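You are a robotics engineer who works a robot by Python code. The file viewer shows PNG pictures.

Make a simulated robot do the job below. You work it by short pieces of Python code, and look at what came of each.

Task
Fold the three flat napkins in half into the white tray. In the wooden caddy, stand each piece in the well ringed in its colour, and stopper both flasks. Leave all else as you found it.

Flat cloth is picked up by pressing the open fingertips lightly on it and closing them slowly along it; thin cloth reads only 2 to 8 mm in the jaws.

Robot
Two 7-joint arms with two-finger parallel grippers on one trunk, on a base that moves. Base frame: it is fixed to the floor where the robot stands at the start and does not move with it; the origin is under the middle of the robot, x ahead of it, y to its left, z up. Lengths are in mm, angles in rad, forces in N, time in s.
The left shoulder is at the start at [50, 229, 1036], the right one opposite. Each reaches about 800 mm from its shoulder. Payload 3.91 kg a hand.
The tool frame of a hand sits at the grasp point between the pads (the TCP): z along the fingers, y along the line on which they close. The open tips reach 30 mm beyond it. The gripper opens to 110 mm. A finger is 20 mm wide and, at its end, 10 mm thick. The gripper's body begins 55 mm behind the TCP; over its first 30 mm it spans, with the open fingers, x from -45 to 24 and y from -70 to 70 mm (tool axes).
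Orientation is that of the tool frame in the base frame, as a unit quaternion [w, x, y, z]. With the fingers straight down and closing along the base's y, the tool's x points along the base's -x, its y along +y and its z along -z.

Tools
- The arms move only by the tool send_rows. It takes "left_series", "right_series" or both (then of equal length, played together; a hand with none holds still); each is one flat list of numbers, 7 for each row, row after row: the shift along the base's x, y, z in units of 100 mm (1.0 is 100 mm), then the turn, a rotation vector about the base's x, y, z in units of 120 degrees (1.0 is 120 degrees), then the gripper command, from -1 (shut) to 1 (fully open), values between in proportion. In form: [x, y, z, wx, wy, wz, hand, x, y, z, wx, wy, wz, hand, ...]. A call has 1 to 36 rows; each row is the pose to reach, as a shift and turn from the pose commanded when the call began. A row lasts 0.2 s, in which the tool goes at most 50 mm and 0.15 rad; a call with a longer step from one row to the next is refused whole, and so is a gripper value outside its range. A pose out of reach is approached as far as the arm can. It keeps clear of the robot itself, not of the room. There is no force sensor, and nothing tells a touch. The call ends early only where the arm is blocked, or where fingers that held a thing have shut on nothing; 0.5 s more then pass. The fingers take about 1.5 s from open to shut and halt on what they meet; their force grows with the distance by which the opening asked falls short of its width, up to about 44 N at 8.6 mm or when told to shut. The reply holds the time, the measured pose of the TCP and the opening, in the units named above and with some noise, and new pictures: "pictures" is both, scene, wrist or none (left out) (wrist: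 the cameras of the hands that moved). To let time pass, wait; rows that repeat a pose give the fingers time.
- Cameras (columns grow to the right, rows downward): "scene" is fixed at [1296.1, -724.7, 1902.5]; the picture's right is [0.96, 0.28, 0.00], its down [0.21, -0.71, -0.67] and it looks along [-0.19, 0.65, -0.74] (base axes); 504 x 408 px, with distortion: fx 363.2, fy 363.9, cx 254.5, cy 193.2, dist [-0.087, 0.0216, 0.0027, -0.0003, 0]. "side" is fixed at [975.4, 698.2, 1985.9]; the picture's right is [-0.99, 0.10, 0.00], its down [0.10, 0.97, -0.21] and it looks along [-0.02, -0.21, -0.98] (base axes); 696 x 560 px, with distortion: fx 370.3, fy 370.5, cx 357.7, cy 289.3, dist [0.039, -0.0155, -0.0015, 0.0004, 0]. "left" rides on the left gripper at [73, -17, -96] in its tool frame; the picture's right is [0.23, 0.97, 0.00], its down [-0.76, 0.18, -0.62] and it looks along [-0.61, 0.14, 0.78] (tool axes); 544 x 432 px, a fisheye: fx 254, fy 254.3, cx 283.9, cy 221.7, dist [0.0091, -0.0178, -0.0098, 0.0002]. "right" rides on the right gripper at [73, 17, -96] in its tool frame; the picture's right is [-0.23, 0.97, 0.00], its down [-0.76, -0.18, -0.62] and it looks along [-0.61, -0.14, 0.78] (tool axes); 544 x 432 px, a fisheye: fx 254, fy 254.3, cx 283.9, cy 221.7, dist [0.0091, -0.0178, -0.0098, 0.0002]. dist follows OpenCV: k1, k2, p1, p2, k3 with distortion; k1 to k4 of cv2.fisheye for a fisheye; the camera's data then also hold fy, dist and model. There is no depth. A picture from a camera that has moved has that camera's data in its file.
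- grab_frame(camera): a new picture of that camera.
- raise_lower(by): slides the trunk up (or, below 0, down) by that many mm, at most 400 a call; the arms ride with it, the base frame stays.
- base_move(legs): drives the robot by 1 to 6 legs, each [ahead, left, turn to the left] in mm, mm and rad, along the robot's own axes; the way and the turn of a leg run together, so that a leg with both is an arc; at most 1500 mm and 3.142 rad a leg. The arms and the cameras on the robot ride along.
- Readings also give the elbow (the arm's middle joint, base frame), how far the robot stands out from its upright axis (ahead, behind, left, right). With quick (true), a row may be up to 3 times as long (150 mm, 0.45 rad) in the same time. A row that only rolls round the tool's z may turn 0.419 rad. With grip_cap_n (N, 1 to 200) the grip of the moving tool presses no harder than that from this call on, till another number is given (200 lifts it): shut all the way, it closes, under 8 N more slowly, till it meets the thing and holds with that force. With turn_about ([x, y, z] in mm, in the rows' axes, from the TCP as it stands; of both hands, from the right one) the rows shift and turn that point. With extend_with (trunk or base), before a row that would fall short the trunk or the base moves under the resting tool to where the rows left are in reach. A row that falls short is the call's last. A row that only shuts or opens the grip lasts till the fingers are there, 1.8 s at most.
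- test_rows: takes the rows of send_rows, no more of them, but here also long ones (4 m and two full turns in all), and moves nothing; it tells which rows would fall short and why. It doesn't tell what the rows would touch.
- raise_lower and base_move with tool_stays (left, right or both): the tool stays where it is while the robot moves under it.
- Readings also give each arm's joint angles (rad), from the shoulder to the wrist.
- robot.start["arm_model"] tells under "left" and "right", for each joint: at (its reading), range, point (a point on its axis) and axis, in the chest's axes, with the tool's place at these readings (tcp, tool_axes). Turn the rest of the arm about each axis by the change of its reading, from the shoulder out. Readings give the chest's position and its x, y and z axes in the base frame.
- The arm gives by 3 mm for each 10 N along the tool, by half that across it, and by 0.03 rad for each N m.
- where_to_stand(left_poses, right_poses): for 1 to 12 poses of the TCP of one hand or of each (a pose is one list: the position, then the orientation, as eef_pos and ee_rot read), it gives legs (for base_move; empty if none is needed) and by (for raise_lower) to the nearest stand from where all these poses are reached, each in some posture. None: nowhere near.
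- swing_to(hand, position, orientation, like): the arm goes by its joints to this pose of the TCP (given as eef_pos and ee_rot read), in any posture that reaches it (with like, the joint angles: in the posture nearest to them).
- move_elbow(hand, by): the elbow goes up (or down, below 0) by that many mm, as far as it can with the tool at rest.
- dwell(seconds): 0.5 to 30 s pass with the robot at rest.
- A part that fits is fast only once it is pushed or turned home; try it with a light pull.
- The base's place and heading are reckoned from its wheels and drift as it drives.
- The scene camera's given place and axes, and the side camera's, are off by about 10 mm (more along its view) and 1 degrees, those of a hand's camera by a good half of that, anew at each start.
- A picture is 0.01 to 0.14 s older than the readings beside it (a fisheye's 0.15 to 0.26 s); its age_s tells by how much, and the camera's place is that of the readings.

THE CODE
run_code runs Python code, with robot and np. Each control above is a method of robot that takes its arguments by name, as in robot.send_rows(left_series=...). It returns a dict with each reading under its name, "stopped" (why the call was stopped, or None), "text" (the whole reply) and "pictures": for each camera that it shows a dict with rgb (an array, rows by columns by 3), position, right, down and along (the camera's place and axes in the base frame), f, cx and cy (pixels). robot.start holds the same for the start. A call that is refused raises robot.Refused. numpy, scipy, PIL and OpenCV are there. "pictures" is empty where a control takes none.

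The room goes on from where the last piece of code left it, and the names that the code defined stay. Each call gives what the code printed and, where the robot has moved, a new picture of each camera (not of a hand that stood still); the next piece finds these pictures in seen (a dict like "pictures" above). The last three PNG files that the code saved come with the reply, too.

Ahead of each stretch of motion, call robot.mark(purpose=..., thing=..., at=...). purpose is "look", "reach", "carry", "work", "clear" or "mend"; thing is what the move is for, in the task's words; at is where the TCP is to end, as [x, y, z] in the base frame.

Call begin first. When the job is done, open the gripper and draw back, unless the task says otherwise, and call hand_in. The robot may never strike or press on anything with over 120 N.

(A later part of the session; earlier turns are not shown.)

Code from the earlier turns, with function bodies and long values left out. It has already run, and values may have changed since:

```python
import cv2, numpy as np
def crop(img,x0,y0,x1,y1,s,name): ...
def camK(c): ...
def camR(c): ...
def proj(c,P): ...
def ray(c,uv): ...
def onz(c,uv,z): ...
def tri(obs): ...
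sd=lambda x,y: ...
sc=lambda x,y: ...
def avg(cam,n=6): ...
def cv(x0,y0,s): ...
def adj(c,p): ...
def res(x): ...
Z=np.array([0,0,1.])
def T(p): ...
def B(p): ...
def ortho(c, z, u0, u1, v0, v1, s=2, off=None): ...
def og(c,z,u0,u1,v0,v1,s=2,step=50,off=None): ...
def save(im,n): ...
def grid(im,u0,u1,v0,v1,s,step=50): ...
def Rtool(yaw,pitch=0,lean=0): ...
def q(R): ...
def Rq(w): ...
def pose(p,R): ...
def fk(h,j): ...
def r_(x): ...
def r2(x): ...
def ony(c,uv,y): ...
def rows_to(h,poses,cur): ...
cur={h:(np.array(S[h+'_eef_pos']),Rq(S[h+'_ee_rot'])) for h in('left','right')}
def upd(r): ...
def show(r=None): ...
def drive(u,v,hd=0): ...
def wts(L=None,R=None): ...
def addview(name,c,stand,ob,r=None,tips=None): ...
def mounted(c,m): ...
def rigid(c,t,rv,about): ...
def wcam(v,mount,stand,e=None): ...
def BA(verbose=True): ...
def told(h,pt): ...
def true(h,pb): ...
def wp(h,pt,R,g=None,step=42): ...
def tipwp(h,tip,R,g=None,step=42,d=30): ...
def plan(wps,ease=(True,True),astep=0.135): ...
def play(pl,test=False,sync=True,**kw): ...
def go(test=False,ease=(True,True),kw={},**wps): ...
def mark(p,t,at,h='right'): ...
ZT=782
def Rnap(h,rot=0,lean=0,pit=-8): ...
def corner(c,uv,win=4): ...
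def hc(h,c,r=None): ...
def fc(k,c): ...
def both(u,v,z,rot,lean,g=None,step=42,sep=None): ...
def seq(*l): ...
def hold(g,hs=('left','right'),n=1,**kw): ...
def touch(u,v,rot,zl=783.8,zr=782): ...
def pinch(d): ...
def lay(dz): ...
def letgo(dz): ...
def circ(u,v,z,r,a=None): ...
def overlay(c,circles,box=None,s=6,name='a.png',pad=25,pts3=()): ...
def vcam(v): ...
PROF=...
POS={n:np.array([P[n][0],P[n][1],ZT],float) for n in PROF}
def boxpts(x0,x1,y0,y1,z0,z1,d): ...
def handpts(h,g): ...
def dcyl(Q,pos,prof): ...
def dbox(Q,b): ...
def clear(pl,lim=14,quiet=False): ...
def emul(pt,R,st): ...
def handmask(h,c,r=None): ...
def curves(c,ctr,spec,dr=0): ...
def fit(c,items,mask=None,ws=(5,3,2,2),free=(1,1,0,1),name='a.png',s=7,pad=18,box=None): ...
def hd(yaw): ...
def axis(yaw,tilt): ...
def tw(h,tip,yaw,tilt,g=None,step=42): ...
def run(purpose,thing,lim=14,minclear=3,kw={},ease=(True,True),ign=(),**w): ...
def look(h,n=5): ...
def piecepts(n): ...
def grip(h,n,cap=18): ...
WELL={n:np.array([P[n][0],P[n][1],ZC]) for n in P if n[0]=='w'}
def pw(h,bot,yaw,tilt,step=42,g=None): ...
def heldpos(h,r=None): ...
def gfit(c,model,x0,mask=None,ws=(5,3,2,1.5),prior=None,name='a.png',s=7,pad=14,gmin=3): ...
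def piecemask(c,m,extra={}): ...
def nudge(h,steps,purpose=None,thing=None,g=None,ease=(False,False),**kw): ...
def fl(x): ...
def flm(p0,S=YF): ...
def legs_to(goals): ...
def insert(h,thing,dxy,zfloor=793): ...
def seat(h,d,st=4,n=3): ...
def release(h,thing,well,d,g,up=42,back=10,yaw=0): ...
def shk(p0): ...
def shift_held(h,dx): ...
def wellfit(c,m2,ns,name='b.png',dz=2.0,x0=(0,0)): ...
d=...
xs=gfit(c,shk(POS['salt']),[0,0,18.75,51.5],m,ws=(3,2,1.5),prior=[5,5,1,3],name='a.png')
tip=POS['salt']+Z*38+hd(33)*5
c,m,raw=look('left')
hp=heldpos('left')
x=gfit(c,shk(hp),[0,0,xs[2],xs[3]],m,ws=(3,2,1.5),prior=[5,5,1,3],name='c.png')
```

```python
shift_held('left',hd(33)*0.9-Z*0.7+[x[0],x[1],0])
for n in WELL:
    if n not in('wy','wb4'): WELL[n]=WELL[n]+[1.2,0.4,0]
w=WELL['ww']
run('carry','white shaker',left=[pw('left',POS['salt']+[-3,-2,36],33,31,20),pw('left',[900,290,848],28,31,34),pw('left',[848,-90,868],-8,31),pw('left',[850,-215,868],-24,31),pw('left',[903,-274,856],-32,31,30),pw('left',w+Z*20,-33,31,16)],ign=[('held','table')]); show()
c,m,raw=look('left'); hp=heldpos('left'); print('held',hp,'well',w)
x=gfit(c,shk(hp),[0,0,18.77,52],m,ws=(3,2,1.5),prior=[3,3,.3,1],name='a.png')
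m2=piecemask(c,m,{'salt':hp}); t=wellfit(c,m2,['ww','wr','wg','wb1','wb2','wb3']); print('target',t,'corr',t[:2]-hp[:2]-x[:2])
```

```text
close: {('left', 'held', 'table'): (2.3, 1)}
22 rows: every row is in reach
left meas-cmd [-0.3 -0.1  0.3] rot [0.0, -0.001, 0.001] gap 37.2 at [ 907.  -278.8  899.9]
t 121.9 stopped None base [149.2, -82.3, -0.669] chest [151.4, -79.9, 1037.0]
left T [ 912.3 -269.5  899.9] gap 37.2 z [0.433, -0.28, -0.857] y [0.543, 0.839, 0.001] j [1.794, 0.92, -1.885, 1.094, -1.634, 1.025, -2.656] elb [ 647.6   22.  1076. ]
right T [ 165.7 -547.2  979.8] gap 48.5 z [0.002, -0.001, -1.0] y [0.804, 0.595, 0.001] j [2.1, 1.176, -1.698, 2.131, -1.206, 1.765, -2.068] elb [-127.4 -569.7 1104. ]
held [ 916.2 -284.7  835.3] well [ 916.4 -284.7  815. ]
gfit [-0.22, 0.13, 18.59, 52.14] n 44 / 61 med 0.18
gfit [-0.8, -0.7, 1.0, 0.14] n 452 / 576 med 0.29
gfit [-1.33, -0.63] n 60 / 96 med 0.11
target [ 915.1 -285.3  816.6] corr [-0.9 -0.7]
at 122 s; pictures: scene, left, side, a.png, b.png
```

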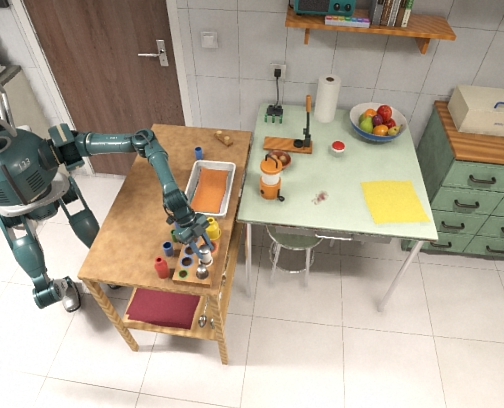

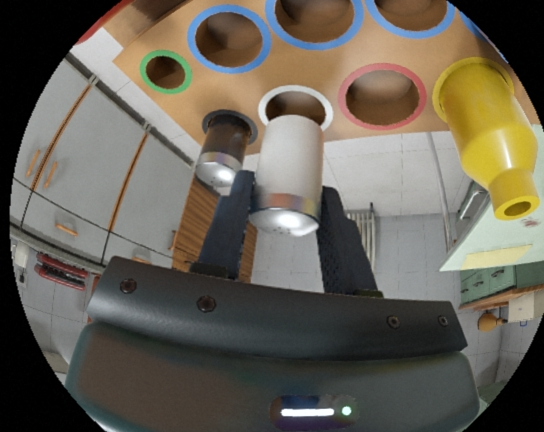

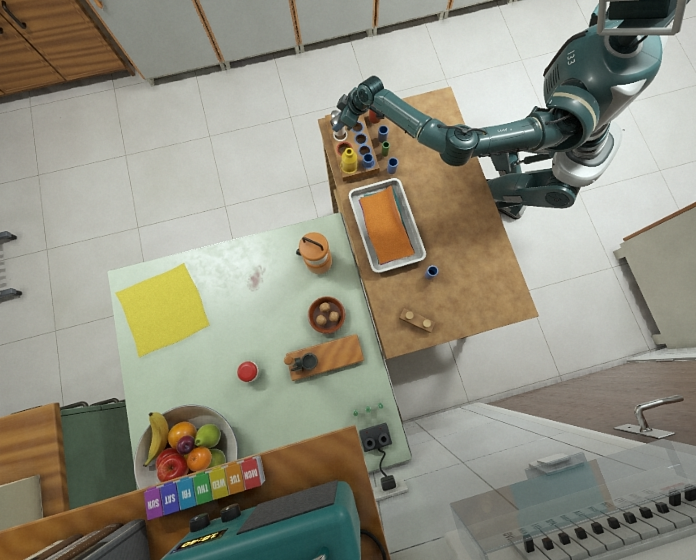

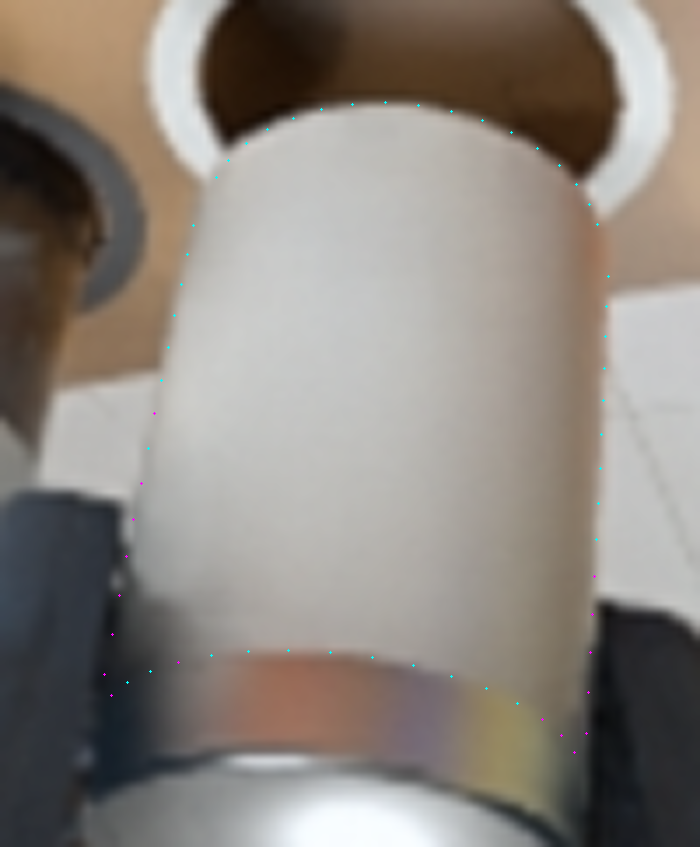

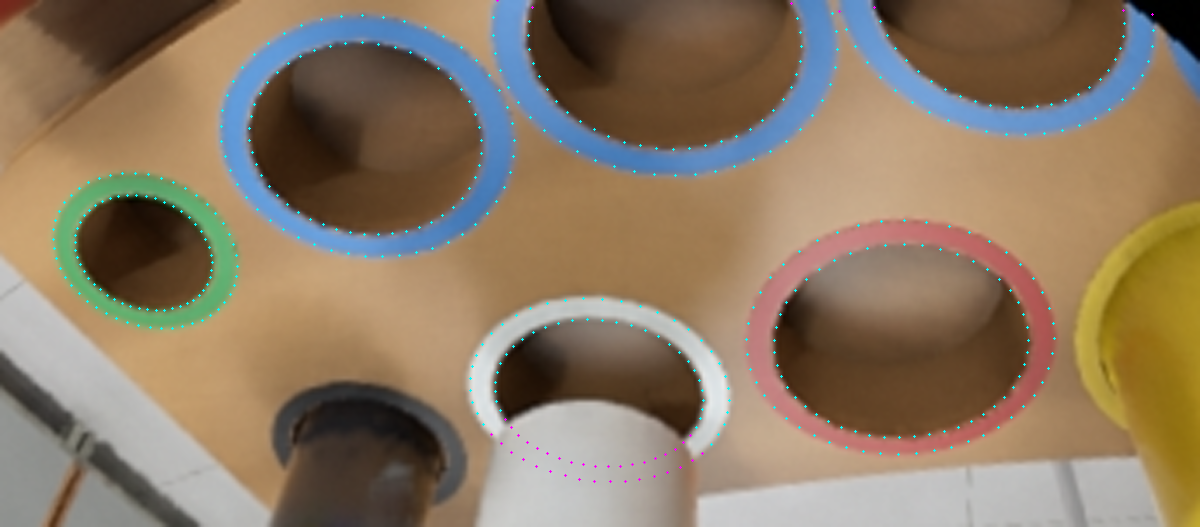

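```python
d,ok=insert('left','white shaker',[-0.5,-0.9],794)
if ok: d=seat('left',d,3)
c,m,raw=look('left',3); crop(c['rgb'],180,90,360,250,5,'a.png')
clear({'left':[(cur['left'][0]+B(d),cur['left'][1],0)]},30);
```

```text
left meas-cmd [-0.5 -0.4 -0.3] rot [-0.0, -0.003, 0.002] gap 37.2 at [ 906.3 -280.   875.1]
left meas-cmd [-0.5 -0.1  3.6] rot [-0.002, -0.005, 0.004] gap 37.2 at [ 906.3 -279.7  862. ]
bottom [ 915.8 -285.7  797.4]
bottom [ 915.8 -285.7  797.4] give [-0.5 -0.1  3.6]
close: {('left', 'fing', 'pep'): (6.3, 1), ('left', 'fing', 'caddy'): (13.7, 1), ('left', 'body', 'yellow'): (19.1, 1), ('left', 'held', 'pep'): (18.5, 1), ('left', 'held', 'caddy'): (-15.5, 1), ('left', 'held', 'table'): (12.9, 1)}
at 124 s; pictures: scene, left, side, a.png
```

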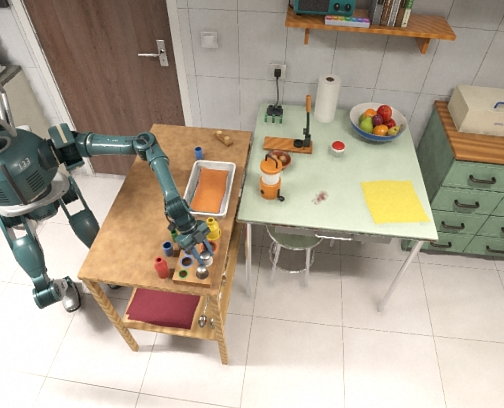

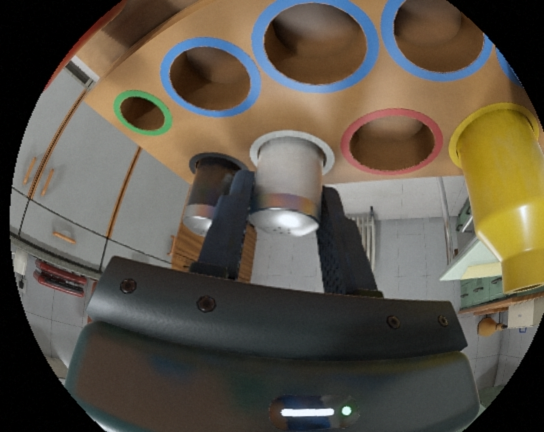

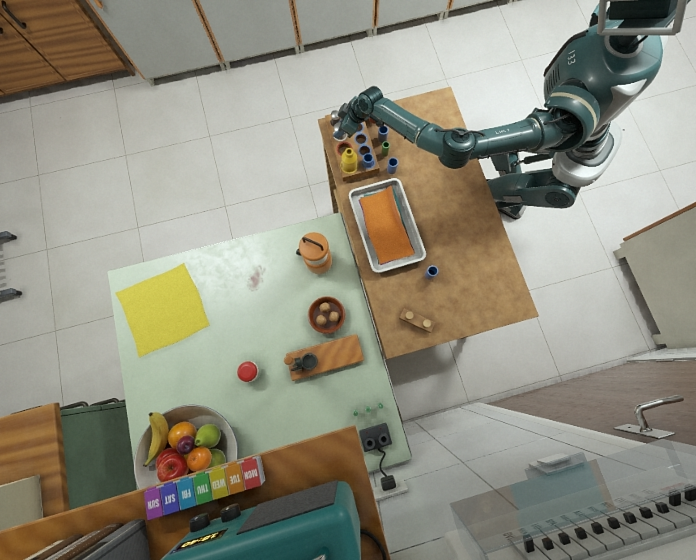

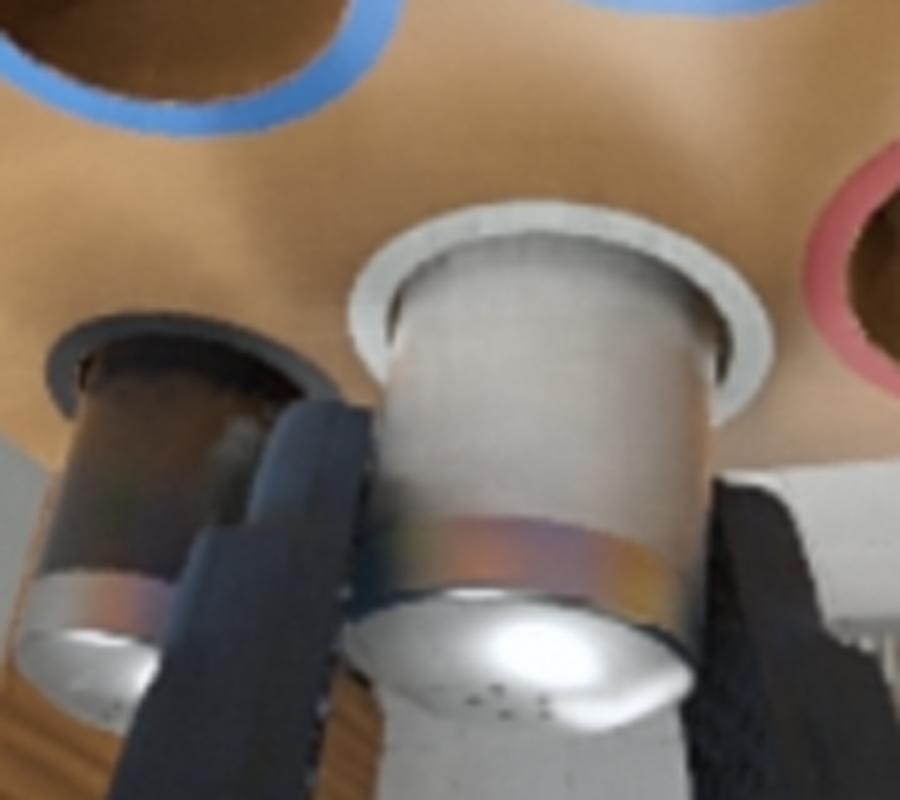

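```python
release('left','white shaker',WELL['ww'],d,44,up=46,back=26,yaw=-33); POS['salt'][2]=796
PROF['red']=[(0,64,21.8),(64,69,20),(69,74,17),(74,79,14.5),(79,92,12.7)]
tip=POS['red']+Z*80+hd(-35)*2
run('reach','red flask',left=[tw('left',[850,-285,902],-34,25,46),tw('left',tip-axis(-35,16)*15+Z*24,-35,16,50)]); show()
c,m,raw=look('left')
overlay(c,[(*POS['red'][:2],ZT+z,r) for z,r in((0,21.8),(64,21.8),(78,12.7),(92,12.7),(92,7))],s=7,pad=20);
```

```text
close: {('left', 'fing', 'salt'): (-18.0, 1), ('left', 'fing', 'caddy'): (13.7, 1), ('left', 'fing', 'pep'): (4.4, 3)}
left meas-cmd [ 0.2 -0.2  0.5] rot [-0.003, 0.003, 0.003] gap 44.2 at [ 885.4 -265.3  908.5]
close: {}
5 rows: every row is in reach
left meas-cmd [ 0.  -0.3 -0.2] rot [0.003, -0.002, 0.004] gap 50.2 at [ 762.2 -331.3  929.1]
t 127.4 stopped None base [149.2, -82.3, -0.669] chest [151.2, -79.8, 1036.6]
left T [ 768.4 -324.3  929.1] gap 50.2 z [0.228, -0.155, -0.961] y [0.57, 0.822, 0.003] j [1.925, 0.81, -1.894, 1.365, -1.517, 1.36, -2.377] elb [ 640.7   -6.4 1110.1]
right T [ 165.9 -547.5  979.7] gap 48.5 z [0.002, -0.001, -1.0] y [0.804, 0.595, 0.001] j [2.1, 1.176, -1.698, 2.131, -1.206, 1.766, -2.068] elb [-127.4 -569.7 1104. ]
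a.png (239, 58, 339, 197) 7
at 127 s; pictures: scene, left, side, a.png
```

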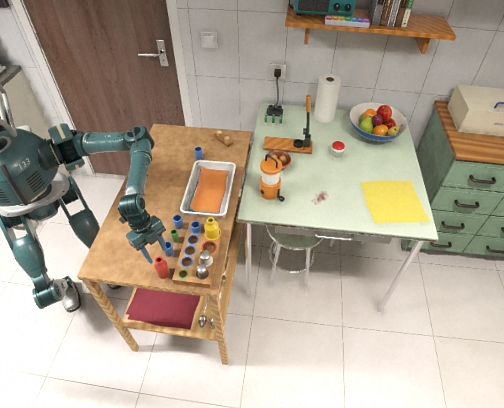

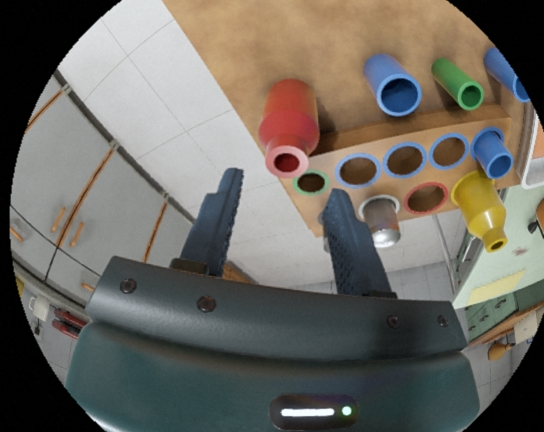

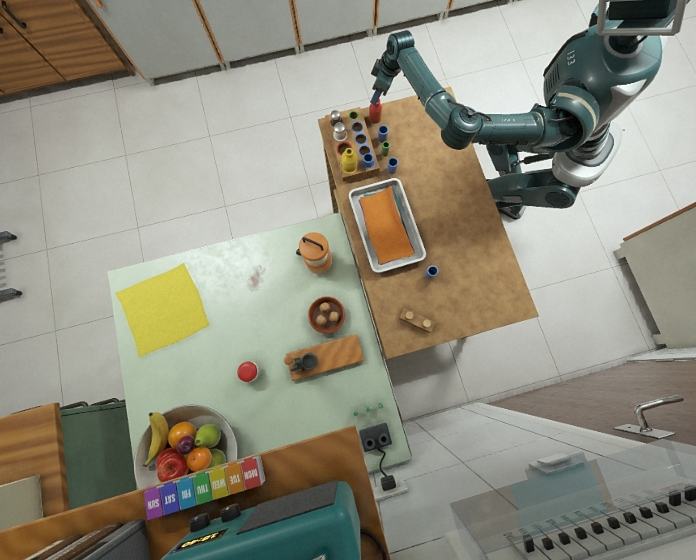

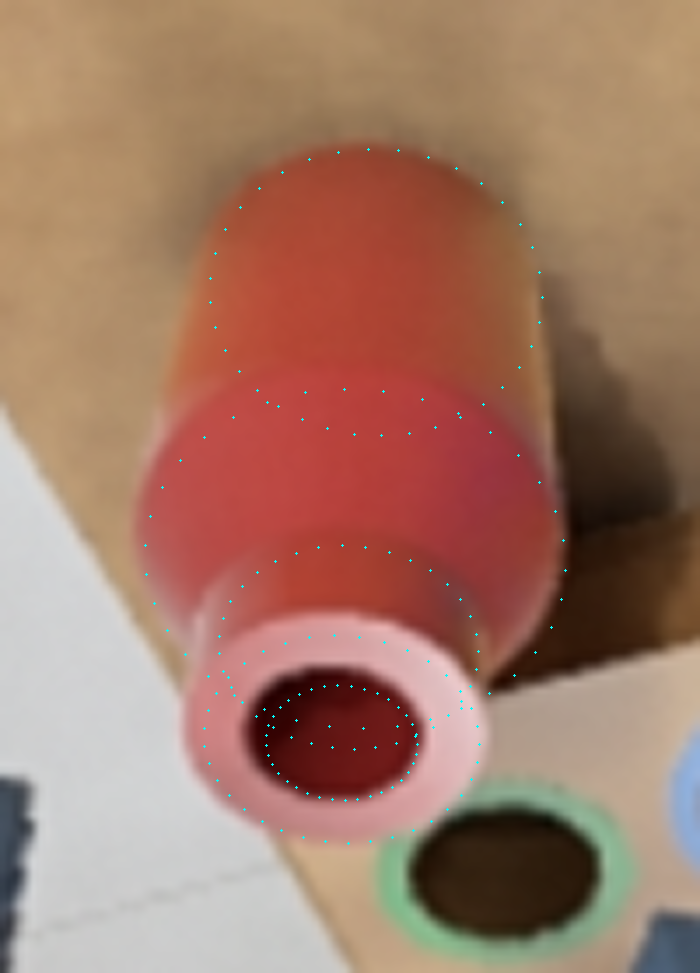

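```python
p0=POS['red']
def fl(x): return curves(c,p0+[x[0],x[1],0],[('c',0,x[2]-1,-70,70,1),('s',3,56,x[2]),('c',x[3],x[2],-60,60,0),('c',x[4],x[5],-180,172,0),('c',x[4],x[6],-180,172,0),('c',x[7],x[5],-60,60,0)])
RF=gfit(c,fl,[-1.5,0,22,62,92,13.9,8.2,78],m,ws=(3,2,1.5),prior=[5,5,1,3,3,.5,.5,3])
m2=piecemask(c,m); t=wellfit(c,m2,['wb2','wr','wg','wb1','wb3'],name=None); print(t,WELL['wb2'])
def cupm(p0,r=17,ri=13.9,hh=50): return lambda x:curves(c,p0+[x[0],x[1],x[2]],[('c',0,r-.8,-70,70,1),('s',3,hh-3,r),('c',hh+x[3],ri,-180,172,0),('c',hh+x[3],r,-60,60,0)])
x3=gfit(c,cupm(POS['b3']),[0,0,0,0],m,ws=(3,2,1.5),prior=[5,5,3,2],name='b.png')
p0=POS['green']; xg=gfit(c,lambda x:curves(c,p0+[x[0],x[1],0],[('c',0,x[2]-.8,-70,70,1),('s',3,50,x[2]),('c',x[3],x[4],-180,172,0),('c',x[3],x[2],-60,60,0)]),[0,0,12.6,54,9.6],m,ws=(3,2,1.5),prior=[5,5,1,3,1],name='c.png')
```

```text
gfit [-1.56, -0.08, 22.16, 61.49, 92.37, 13.96, 8.12, 78.5] n 156 / 163 med 0.11
gfit [-0.38, 0.1, -2.49, 0.19] n 444 / 480 med 0.11
gfit [-0.41, -0.04] n 96 / 96 med 0.11
[ 849.3 -249.3  813.1] [ 849.7 -249.2  815. ]
gfit [-3.12, -0.54, 2.46, 1.68] n 104 / 104 med 0.12
gfit [-0.71, 0.18, 13.03, 53.99, 9.67] n 104 / 104 med 0.16
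at 127 s; pictures: a.png, b.png, c.png
```

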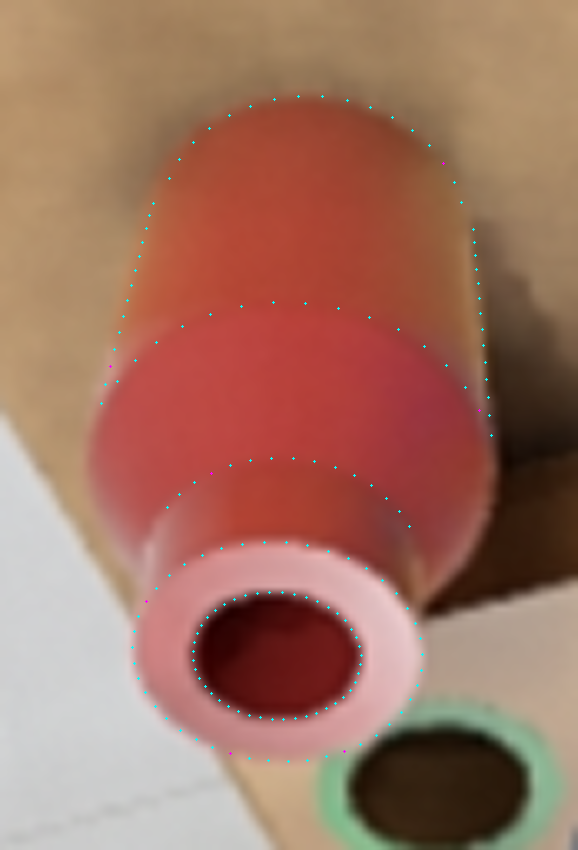

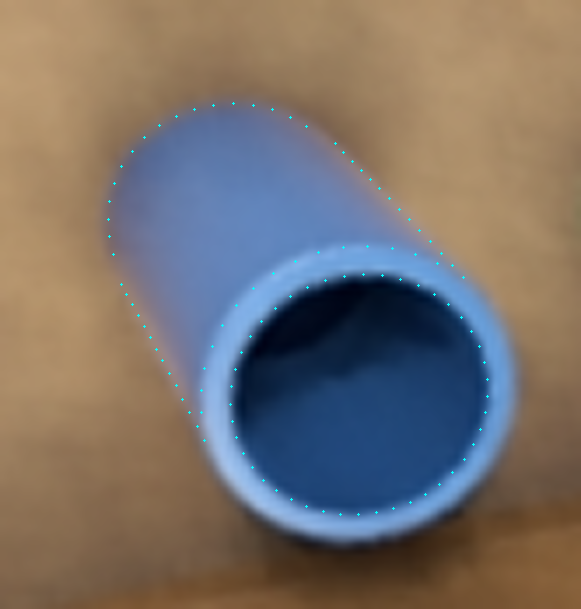

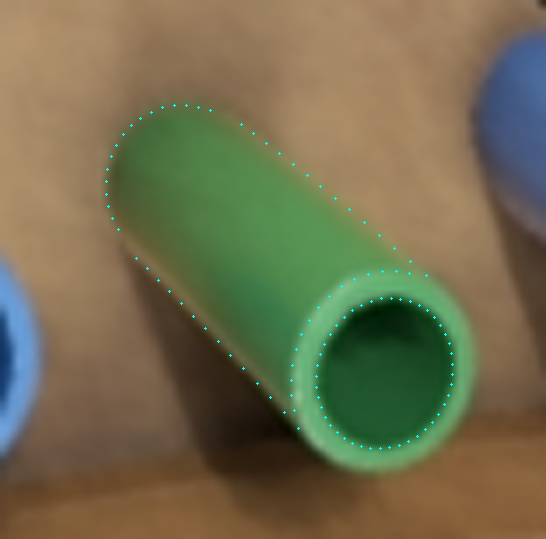

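```python
PROF['red']=[(0,61.5,22.1),(61.5,67,20.7),(67,73,18),(73,78.5,15.3),(78.5,92.4,14)]; PROF['green']=[(0,54,12.9)]
for n in('b1','b2','b3','b4'): PROF[n]=[(0,52,17.1)]
POS['red'][:2]+=RF[:2]; POS['green'][:2]+=xg[:2]; POS['b3'][:2]+=[-1.5,0]; POS['b2'][:2]+=[-1,0]
tip=POS['red']+Z*80+hd(-35)*1.5
run('reach','red flask',left=[tw('left',tip,-35,16,44,step=15)])
grip('left','red',30)
c,m,raw=look('left'); hp=heldpos('left'); print(hp,POS['red'])
x=gfit(c,flm(hp,RF),[0,0,0],m,ws=(3,2,1.5),prior=[4,4,1],name='c.png')
w=WELL['wr']
run('carry','red flask',left=[pw('left',POS['red']+[0,0,48],-35,16,22),pw('left',[790,-315,855],-32,16,26),pw('left',[885,-232,852],-18,16,34),pw('left',w+Z*20,-14,16,16)],ign=[('held','table')]); show()
c,m,raw=look('left'); hp=heldpos('left'); print('held',hp,'well',w)
x=gfit(c,flm(hp,RF),[0,0,0],m,ws=(3,2,1.5),prior=[4,4,1],name='a.png')
m2=piecemask(c,m,{'red':hp}); t=wellfit(c,m2,['wr','wg','wb1','wb2','wb3']); print('target',t,'corr',t[:2]-hp[:2]-x[:2])
```

```text
close: {('left', 'fing', 'red'): (6.8, 4)}
4 rows: every row is in reach
left meas-cmd [-0.2 -0.6  0.1] rot [0.003, -0.002, 0.002] gap 44.6 at [ 763.4 -333.8  890.9]
left meas-cmd [-0.6 -0.5  1.4] rot [0.002, 0.001, 0.002] gap 27.1 at [ 763.  -333.6  892.2]
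held red bottom in tool [ 23.5   0.  107.9]
[ 768.8 -337.5  782. ] [ 769.1 -337.   782. ]
gfit [0.48, 0.05, -0.21] n 134 / 163 med 0.11
close: {('left', 'held', 'table'): (2.2, 1)}
11 rows: every row is in reach
left meas-cmd [-0.7 -0.3 -0.1] rot [-0.002, 0.003, -0.006] gap 27.1 at [ 908.1 -224.8  945.1]
t 132.6 stopped None base [149.2, -82.3, -0.669] chest [151.2, -79.8, 1036.8]
left T [ 912.6 -215.5  945.1] gap 27.1 z [0.265, -0.07, -0.962] y [0.247, 0.969, -0.002] j [1.887, 0.845, -1.887, 0.85, -1.511, 1.415, -2.567] elb [ 643.2    2.3 1099. ]
right T [ 166.  -547.7  979.6] gap 48.5 z [0.002, -0.001, -1.0] y [0.804, 0.595, 0.001] j [2.1, 1.176, -1.698, 2.131, -1.206, 1.766, -2.068] elb [-127.4 -569.7 1104. ]
held [ 914.8 -226.8  834.9] well [ 915.7 -226.2  815. ]
gfit [0.93, 0.43, -0.45] n 134 / 163 med 0.29
gfit [-2.3, -0.55, -1.69, -0.04] n 434 / 480 med 0.11
gfit [-2.55, -0.52] n 54 / 96 med 0.1
target [ 913.2 -226.7  813.9] corr [-2.5 -0.4]
at 133 s; pictures: scene, left, side, c.png, a.png, b.png
```

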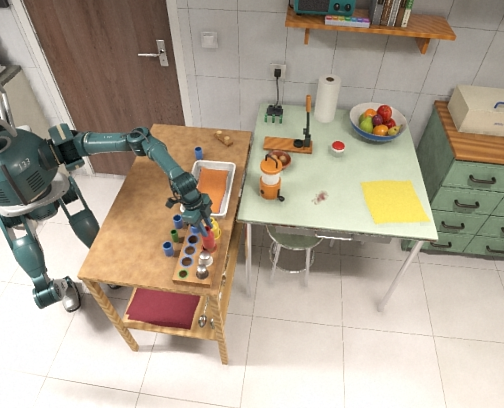

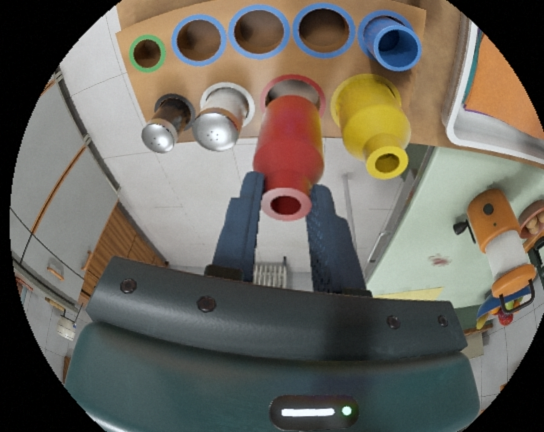

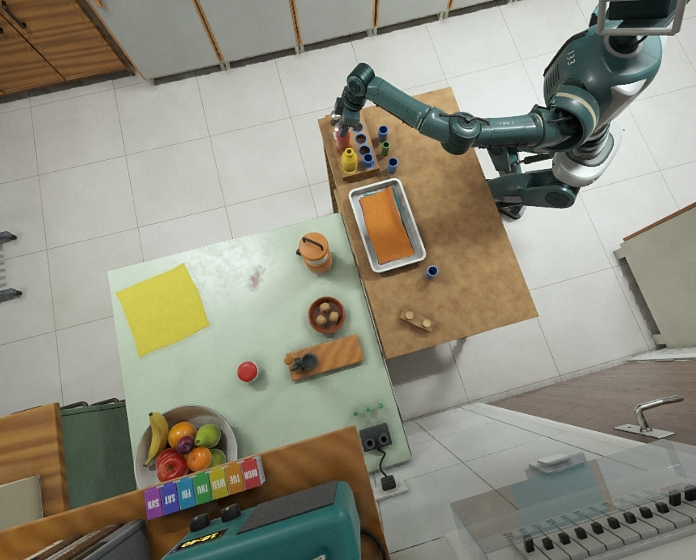

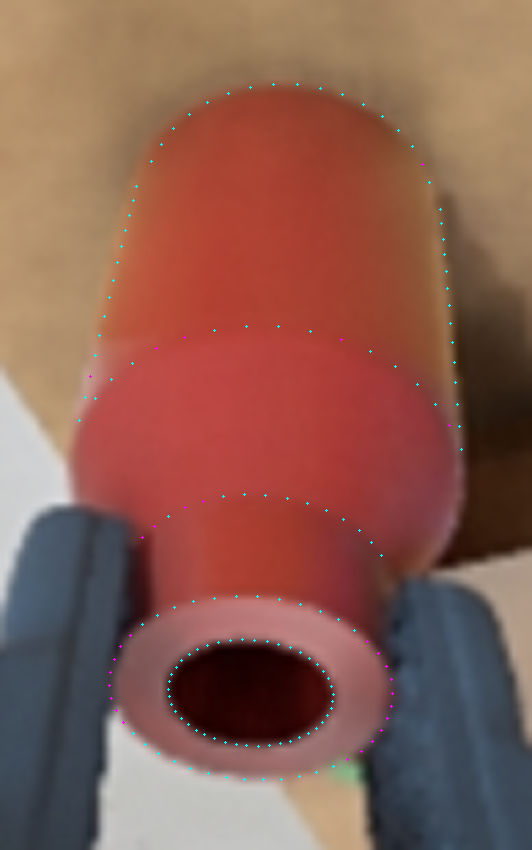

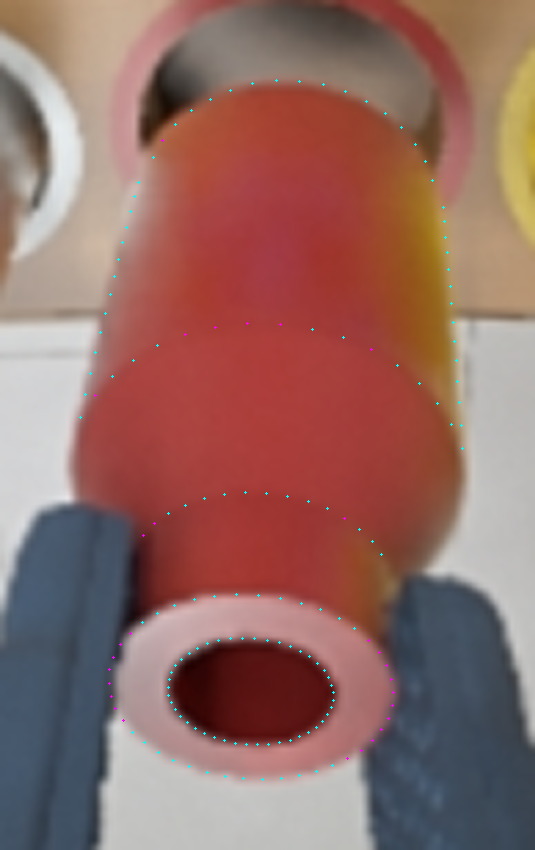

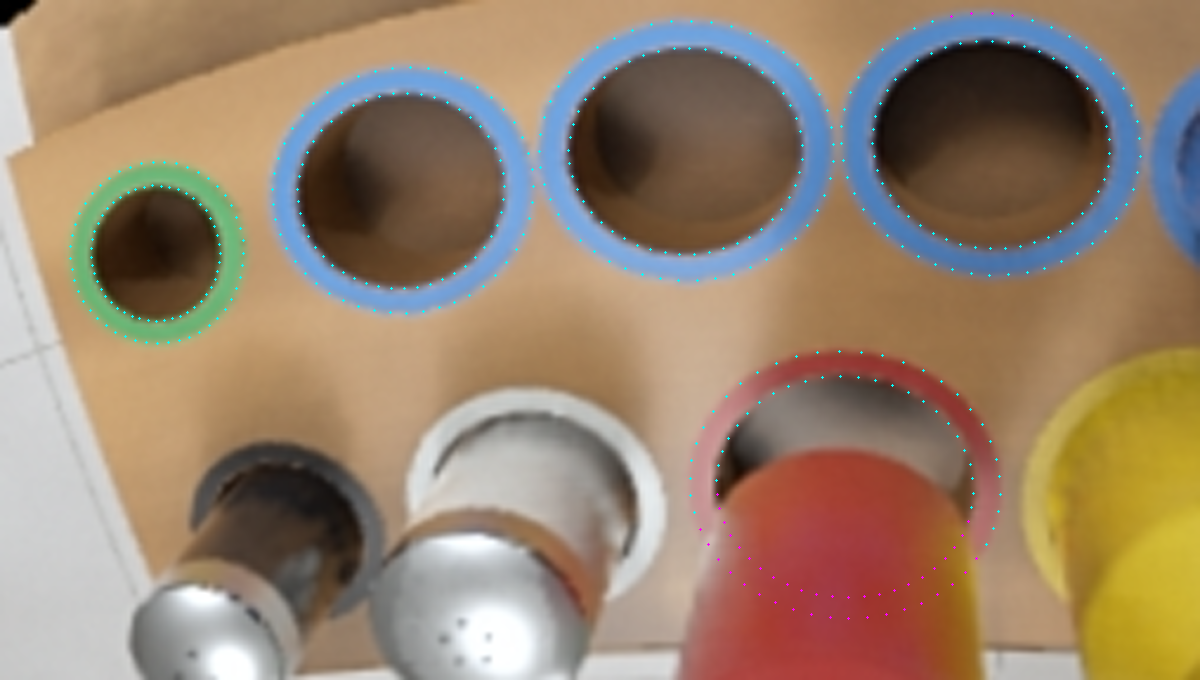

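```python
x=gfit(c,lambda x:curves(c,hp+[x[0],x[1],0],[('c',0,RF[2]-1,-70,70,1),('s',3,25,RF[2])]),[0.5,0.3],m,ws=(2,1.5),prior=[4,4],name=None)
corr=t[:2]-hp[:2]-x[:2]; print(corr)
d,ok=insert('left','red flask',corr,792)
if ok: d=seat('left',d,3)
c,m,raw=look('left',3); crop(c['rgb'],180,70,400,250,4,'a.png')
```

```text
gfit [0.89, -0.09] n 37 / 45 med 0.27
[-2.5  0.1]
left meas-cmd [ 0.1 -0.2  0.2] rot [-0.002, 0.003, -0.006] gap 27.1 at [ 906.4 -224.5  921.5]
left meas-cmd [0.4 0.7 1.6] rot [-0.002, 0.0, -0.004] gap 27.1 at [ 906.7 -223.6  903.9]
bottom [ 913.6 -225.7  793.7]
bottom [ 913.6 -225.7  793.7] give [0.4 0.7 1.6]
at 135 s; pictures: scene, left, side, a.png
```

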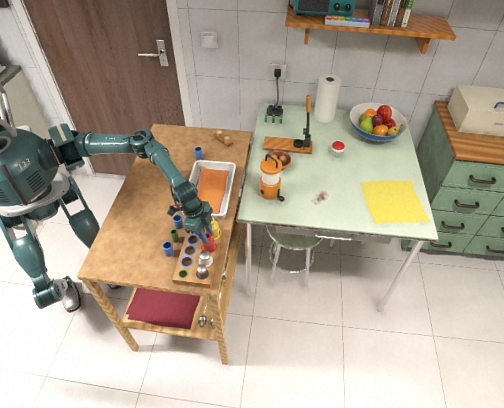

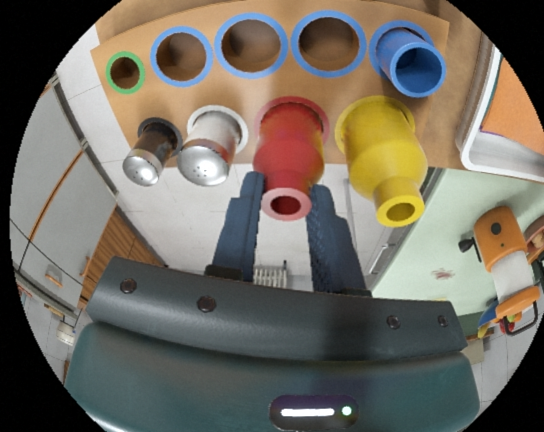

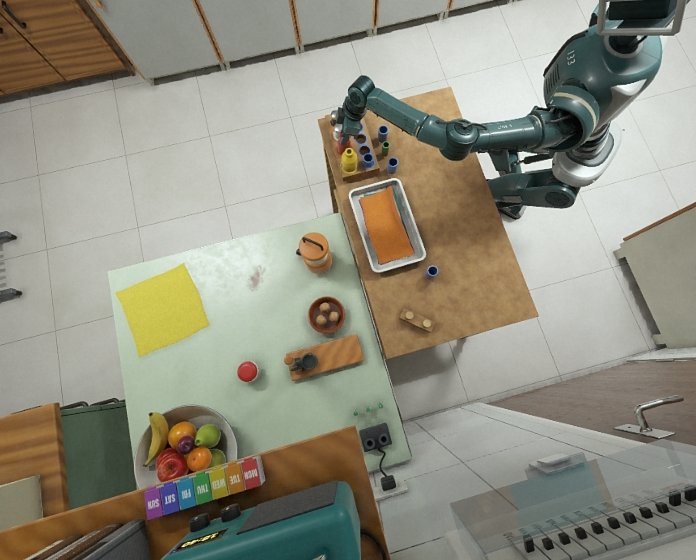

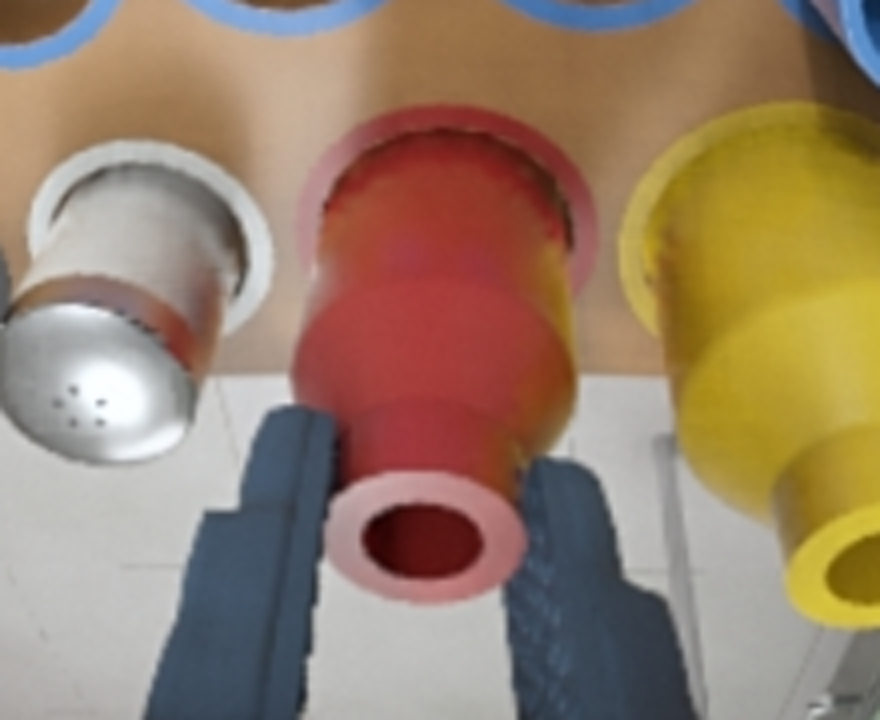

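```python
release('left','red flask',WELL['wr'],d,42,up=28,back=24,yaw=-14)
tip=POS['green']+Z*38+hd(-22)*2
run('reach','green tube',left=[tw('left',[820,-205,888],-18,16,42),tw('left',tip-axis(-22,16)*15+Z*22,-22,16,44,26)]); show()
c,m,raw=look('left')
def tube(p0,S): return lambda x:curves(c,p0+[x[0],x[1],x[2]],[('c',0,S[0]-.8,-70,70,1),('s',3,S[1]-3,S[0]),('c',S[1],S[2],-180,172,0),('c',S[1],S[0],-60,60,0)])
p0=POS['green']; xg=gfit(c,lambda x:tube(p0,x[2:5])([x[0],x[1],0]),[0,0,12.9,54,9.7],m,ws=(3,2,1.5),prior=[5,5,1,3,1],name='a.png')
p0=POS['b3']; xb=gfit(c,lambda x:tube(p0,x[2:5])([x[0],x[1],0]),[0,0,17.1,52,13.9],m,ws=(3,2,1.5),prior=[5,5,1,3,1],name='b.png')
```

```text
close: {('left', 'fing', 'red'): (-6.7, 1), ('left', 'fing', 'yellow'): (7.7, 1)}
left meas-cmd [0.2 0.5 0.5] rot [-0.001, -0.002, -0.004] gap 42.0 at [ 883.3 -217.6  932.4]
close: {}
6 rows: every row is in reach
left meas-cmd [-0.1  0.3  0.3] rot [-0.005, 0.0, 0.006] gap 42.0 at [ 764.6 -187.2  885.6]
t 137.4 stopped None base [149.2, -82.3, -0.669] chest [151.0, -80.0, 1037.4]
left T [ 768.6 -180.1  885.6] gap 42.0 z [0.256, -0.106, -0.961] y [0.369, 0.929, -0.004] j [1.96, 1.255, -1.946, 1.763, -1.684, 1.379, -2.173] elb [ 626.2  125.8 1074. ]
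right T [ 165.9 -547.7  979.6] gap 48.5 z [0.002, -0.001, -1.0] y [0.804, 0.595, 0.001] j [2.1, 1.176, -1.7, 2.131, -1.208, 1.765, -2.068] elb [-127.4 -569.7 1104. ]
gfit [-2.89, 2.42, 12.47, 57.78, 9.2] n 82 / 104 med 0.27
gfit [-1.94, 2.3, 17.31, 54.1, 13.33] n 71 / 104 med 0.22
at 137 s; pictures: scene, left, side, a.png, b.png
```

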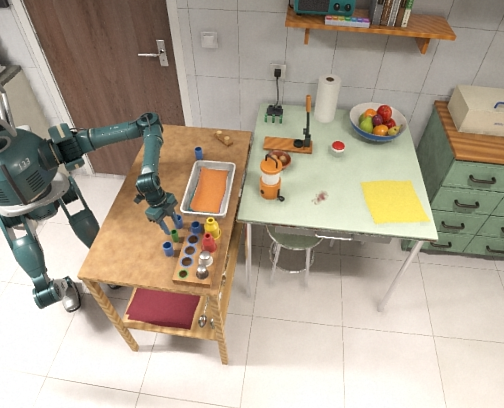

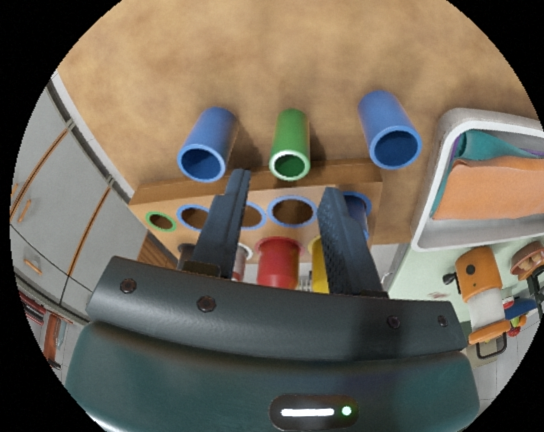

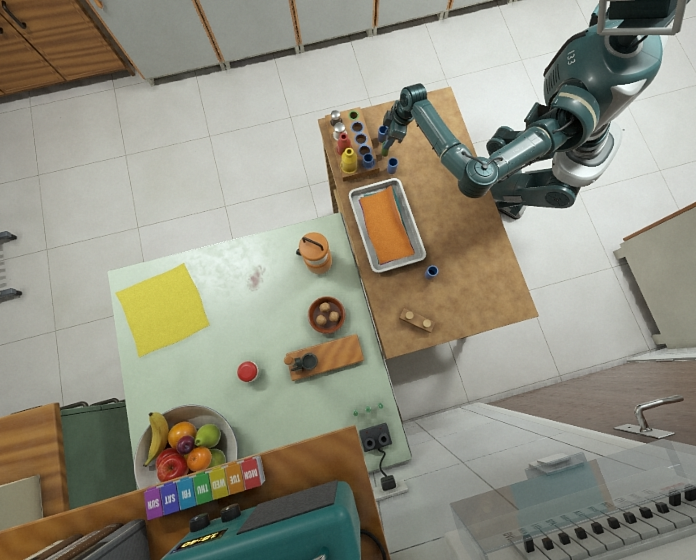

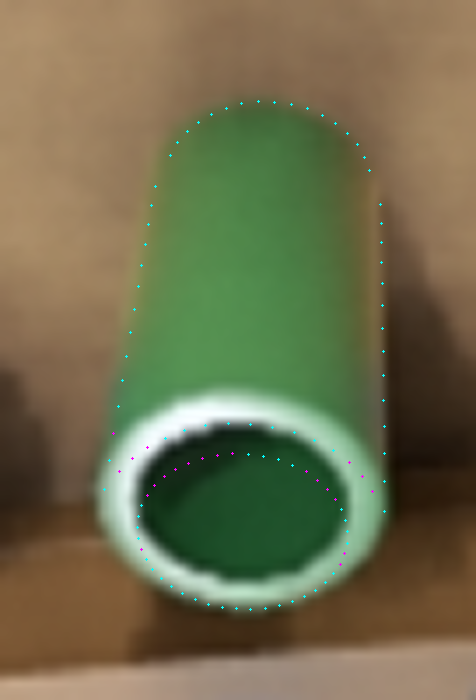

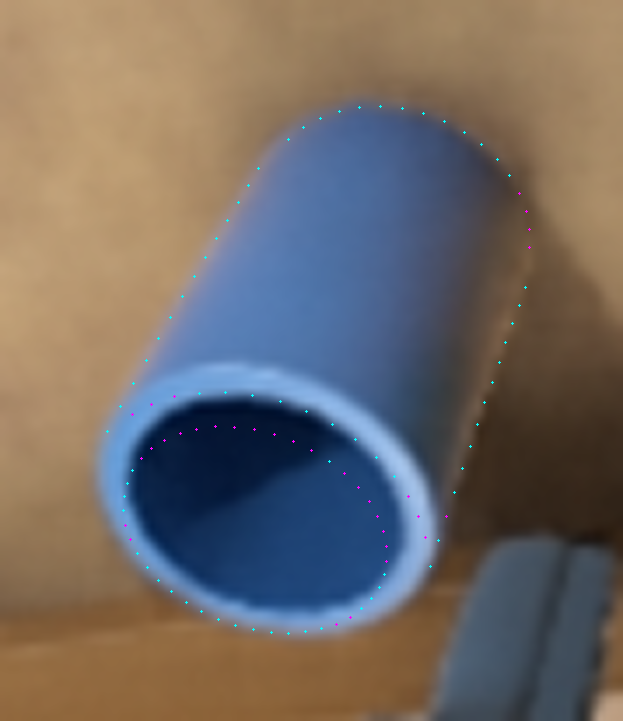

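```python
def tube(p0,S): return lambda x:curves(c,p0+[x[0],x[1],x[2]],[('c',0,S[0]-.8,-70,70,1),('s',3,S[1]-3,S[0]),('c',S[1],S[2],-180,172,0),('c',S[1],S[0],-180,172,0)])
def coarse(model,rng=6,st=1.0):
    im=cv2.GaussianBlur(c['rgb'].astype(np.float32),(0,0),0.8); gx=cv2.Sobel(im,cv2.CV_32F,1,0)/8; gy=cv2.Sobel(im,cv2.CV_32F,0,1)/8; best=None
    for a in np.arange(-rng,rng+.1,st):
        for b in np.arange(-rng,rng+.1,st):
            M=[proj(c,k) for k in model([a,b,0])]; p=np.vstack(M); t=np.vstack([np.gradient(k,axis=0) for k in M]); n=t[:,::-1]*[1,-1]/np.linalg.norm(t,axis=1)[:,None]
            pf=p.astype(np.float32)[None]; g=cv2.remap(gx,pf[...,0],pf[...,1],1)[0]*n[:,:1]+cv2.remap(gy,pf[...,0],pf[...,1],1)[0]*n[:,1:]
            s=np.sqrt(np.linalg.norm(g,axis=1)).mean()
            if best is None or s>best[0]: best=(s,a,b)
    return [best[1],best[2]]
def fittube(p0,S,name='a.png'):
    x0=coarse(tube(p0,S)); return gfit(c,lambda x:tube(p0,x[2:5])([x[0],x[1],0]),[*x0,*S],m,ws=(2,1.5,1.5),prior=[5,5,.5,1.5,.5],name=name)
xg=fittube(POS['green'],[12.9,53.5,9.7]); xb=fittube(POS['b3'],[17.1,51,13.9],'b.png'); xb2=fittube(POS['b2'],[17.1,51,13.9],'c.png')
```

```text
gfit [-2.9, 2.26, 12.5, 53.9, 9.4] n 132 / 133 med 0.11
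gfit [-1.91, 2.24, 17.38, 50.28, 14.09] n 124 / 133 med 0.12
gfit [-3.25, 2.46, 17.16, 50.67, 14.01] n 133 / 133 med 0.12
at 137 s; pictures: a.png, b.png, c.png
```

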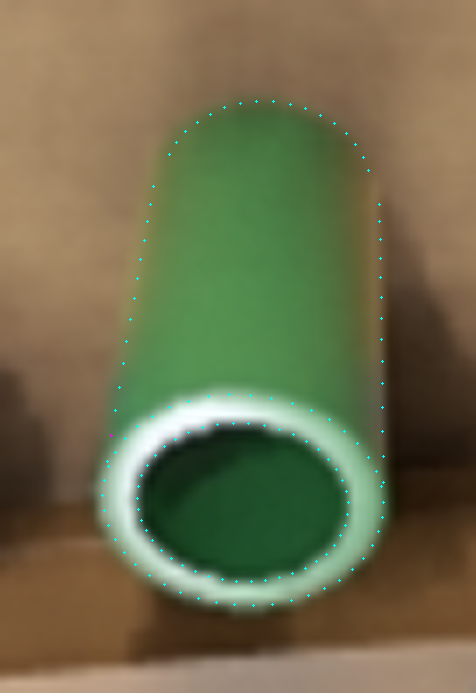

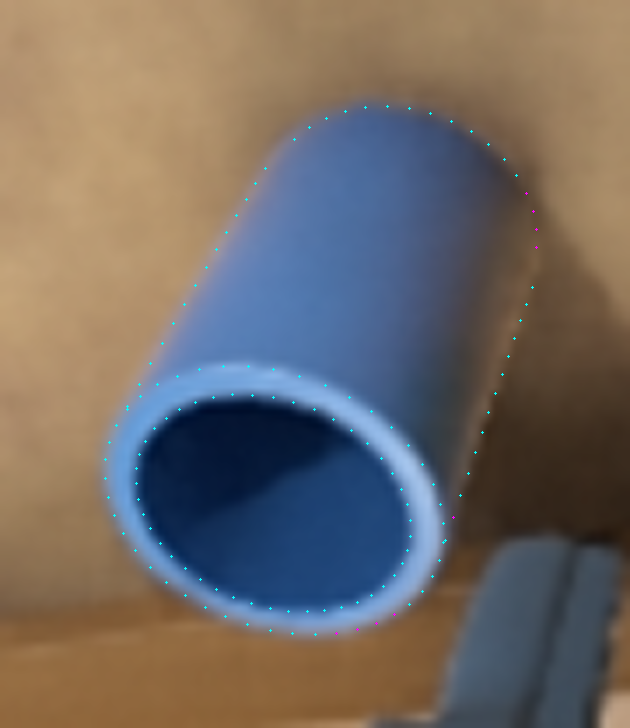

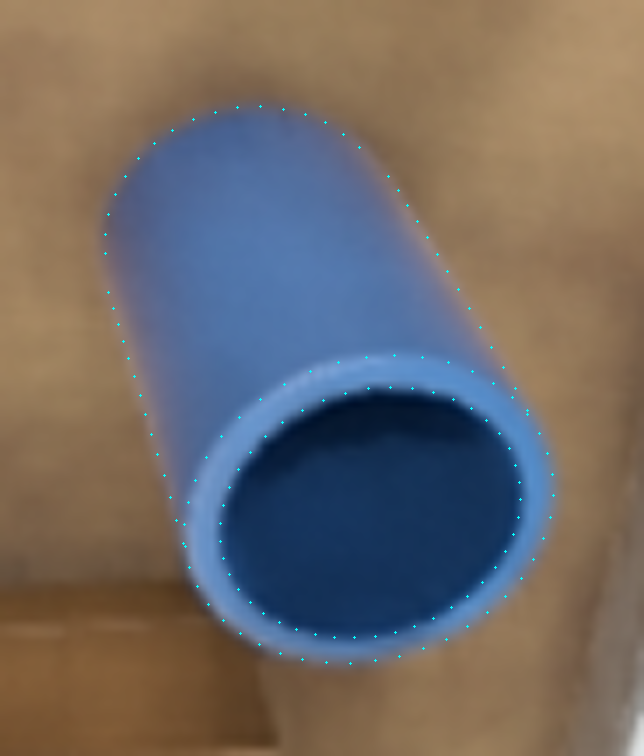

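```python
POS['green'][:2]+=xg[:2]; POS['b3'][:2]+=xb[:2]; POS['b2'][:2]+=xb2[:2]; PROF['green']=[(0,54,12.6)]
SG=xg[2:5]; SB=[17.2,50.5,14.0]
def hover_check(n,model,wells):
    global c,m,hp,t
    c,m,raw=look('left'); hp=heldpos('left'); print('held',hp)
    x=gfit(c,model(hp),[0,0,0],m,ws=(2,1.5,1.5),prior=[3,3,1.5],name='a.png')
    m2=piecemask(c,m,{n:hp}); t=wellfit(c,m2,wells); corr=t[:2]-hp[:2]-x[:2]; print('target',t,'corr',corr); return corr
tip=POS['green']+Z*38+hd(-22)*2
run('reach','green tube',left=[tw('left',tip,-22,16,40,step=15)])
grip('left','green',16)
w=WELL['wg']
run('carry','green tube',left=[pw('left',POS['green']+[3,-2,46],-22,16,22),pw('left',[792,-222,850],-25,16,28),pw('left',[836,-325,848],-32,16,34),pw('left',w+Z*20,-33,16,16)],ign=[('held','table')]); show()
corr=hover_check('green',lambda p:tube(p,SG),['wg','wb1','wb2','wb3'])
```

```text
close: {('left', 'fing', 'green'): (7.4, 4), ('left', 'fing', 'b3'): (10.1, 3), ('left', 'fing', 'b2'): (12.4, 4)}
4 rows: every row is in reach
left meas-cmd [ 0.2 -0.5  0.3] rot [-0.0, 0.003, -0.004] gap 39.1 at [ 765.8 -187.3  849.1]
left meas-cmd [ 0.3 -0.4  0.3] rot [-0.0, 0.003, -0.004] gap 25.2 at [ 765.9 -187.2  849.1]
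held green bottom in tool [12.7  0.  66.1]
close: {('left', 'held', 'table'): (3.3, 1)}
10 rows: every row is in reach
left meas-cmd [-0.5 -0.5  0.2] rot [0.002, 0.002, 0.0] gap 25.2 at [ 844.1 -345.1  902.3]
t 142.9 stopped None base [149.2, -82.3, -0.669] chest [151.1, -80.0, 1037.8]
left T [ 850.6 -336.7  902.3] gap 25.2 z [0.229, -0.148, -0.962] y [0.544, 0.839, 0.0] j [1.784, 0.651, -1.871, 0.881, -1.461, 1.304, -2.662] elb [ 637.9  -59.5 1087. ]
right T [ 165.9 -547.7  979.5] gap 48.5 z [0.002, -0.001, -1.0] y [0.804, 0.595, 0.001] j [2.098, 1.176, -1.7, 2.133, -1.208, 1.765, -2.068] elb [-127.4 -569.8 1104.9]
held [ 849.  -348.2  835.2]
gfit [2.6, -0.69, -1.5] n 42 / 133 med 0.48
gfit [-0.38, -1.72, -2.24, 0.23] n 345 / 384 med 0.11
gfit [-0.28, -1.45] n 64 / 96 med 0.1
target [ 849.5 -349.3  813.4] corr [-2.2 -0.4]
at 143 s; pictures: scene, left, side, a.png, b.png
```

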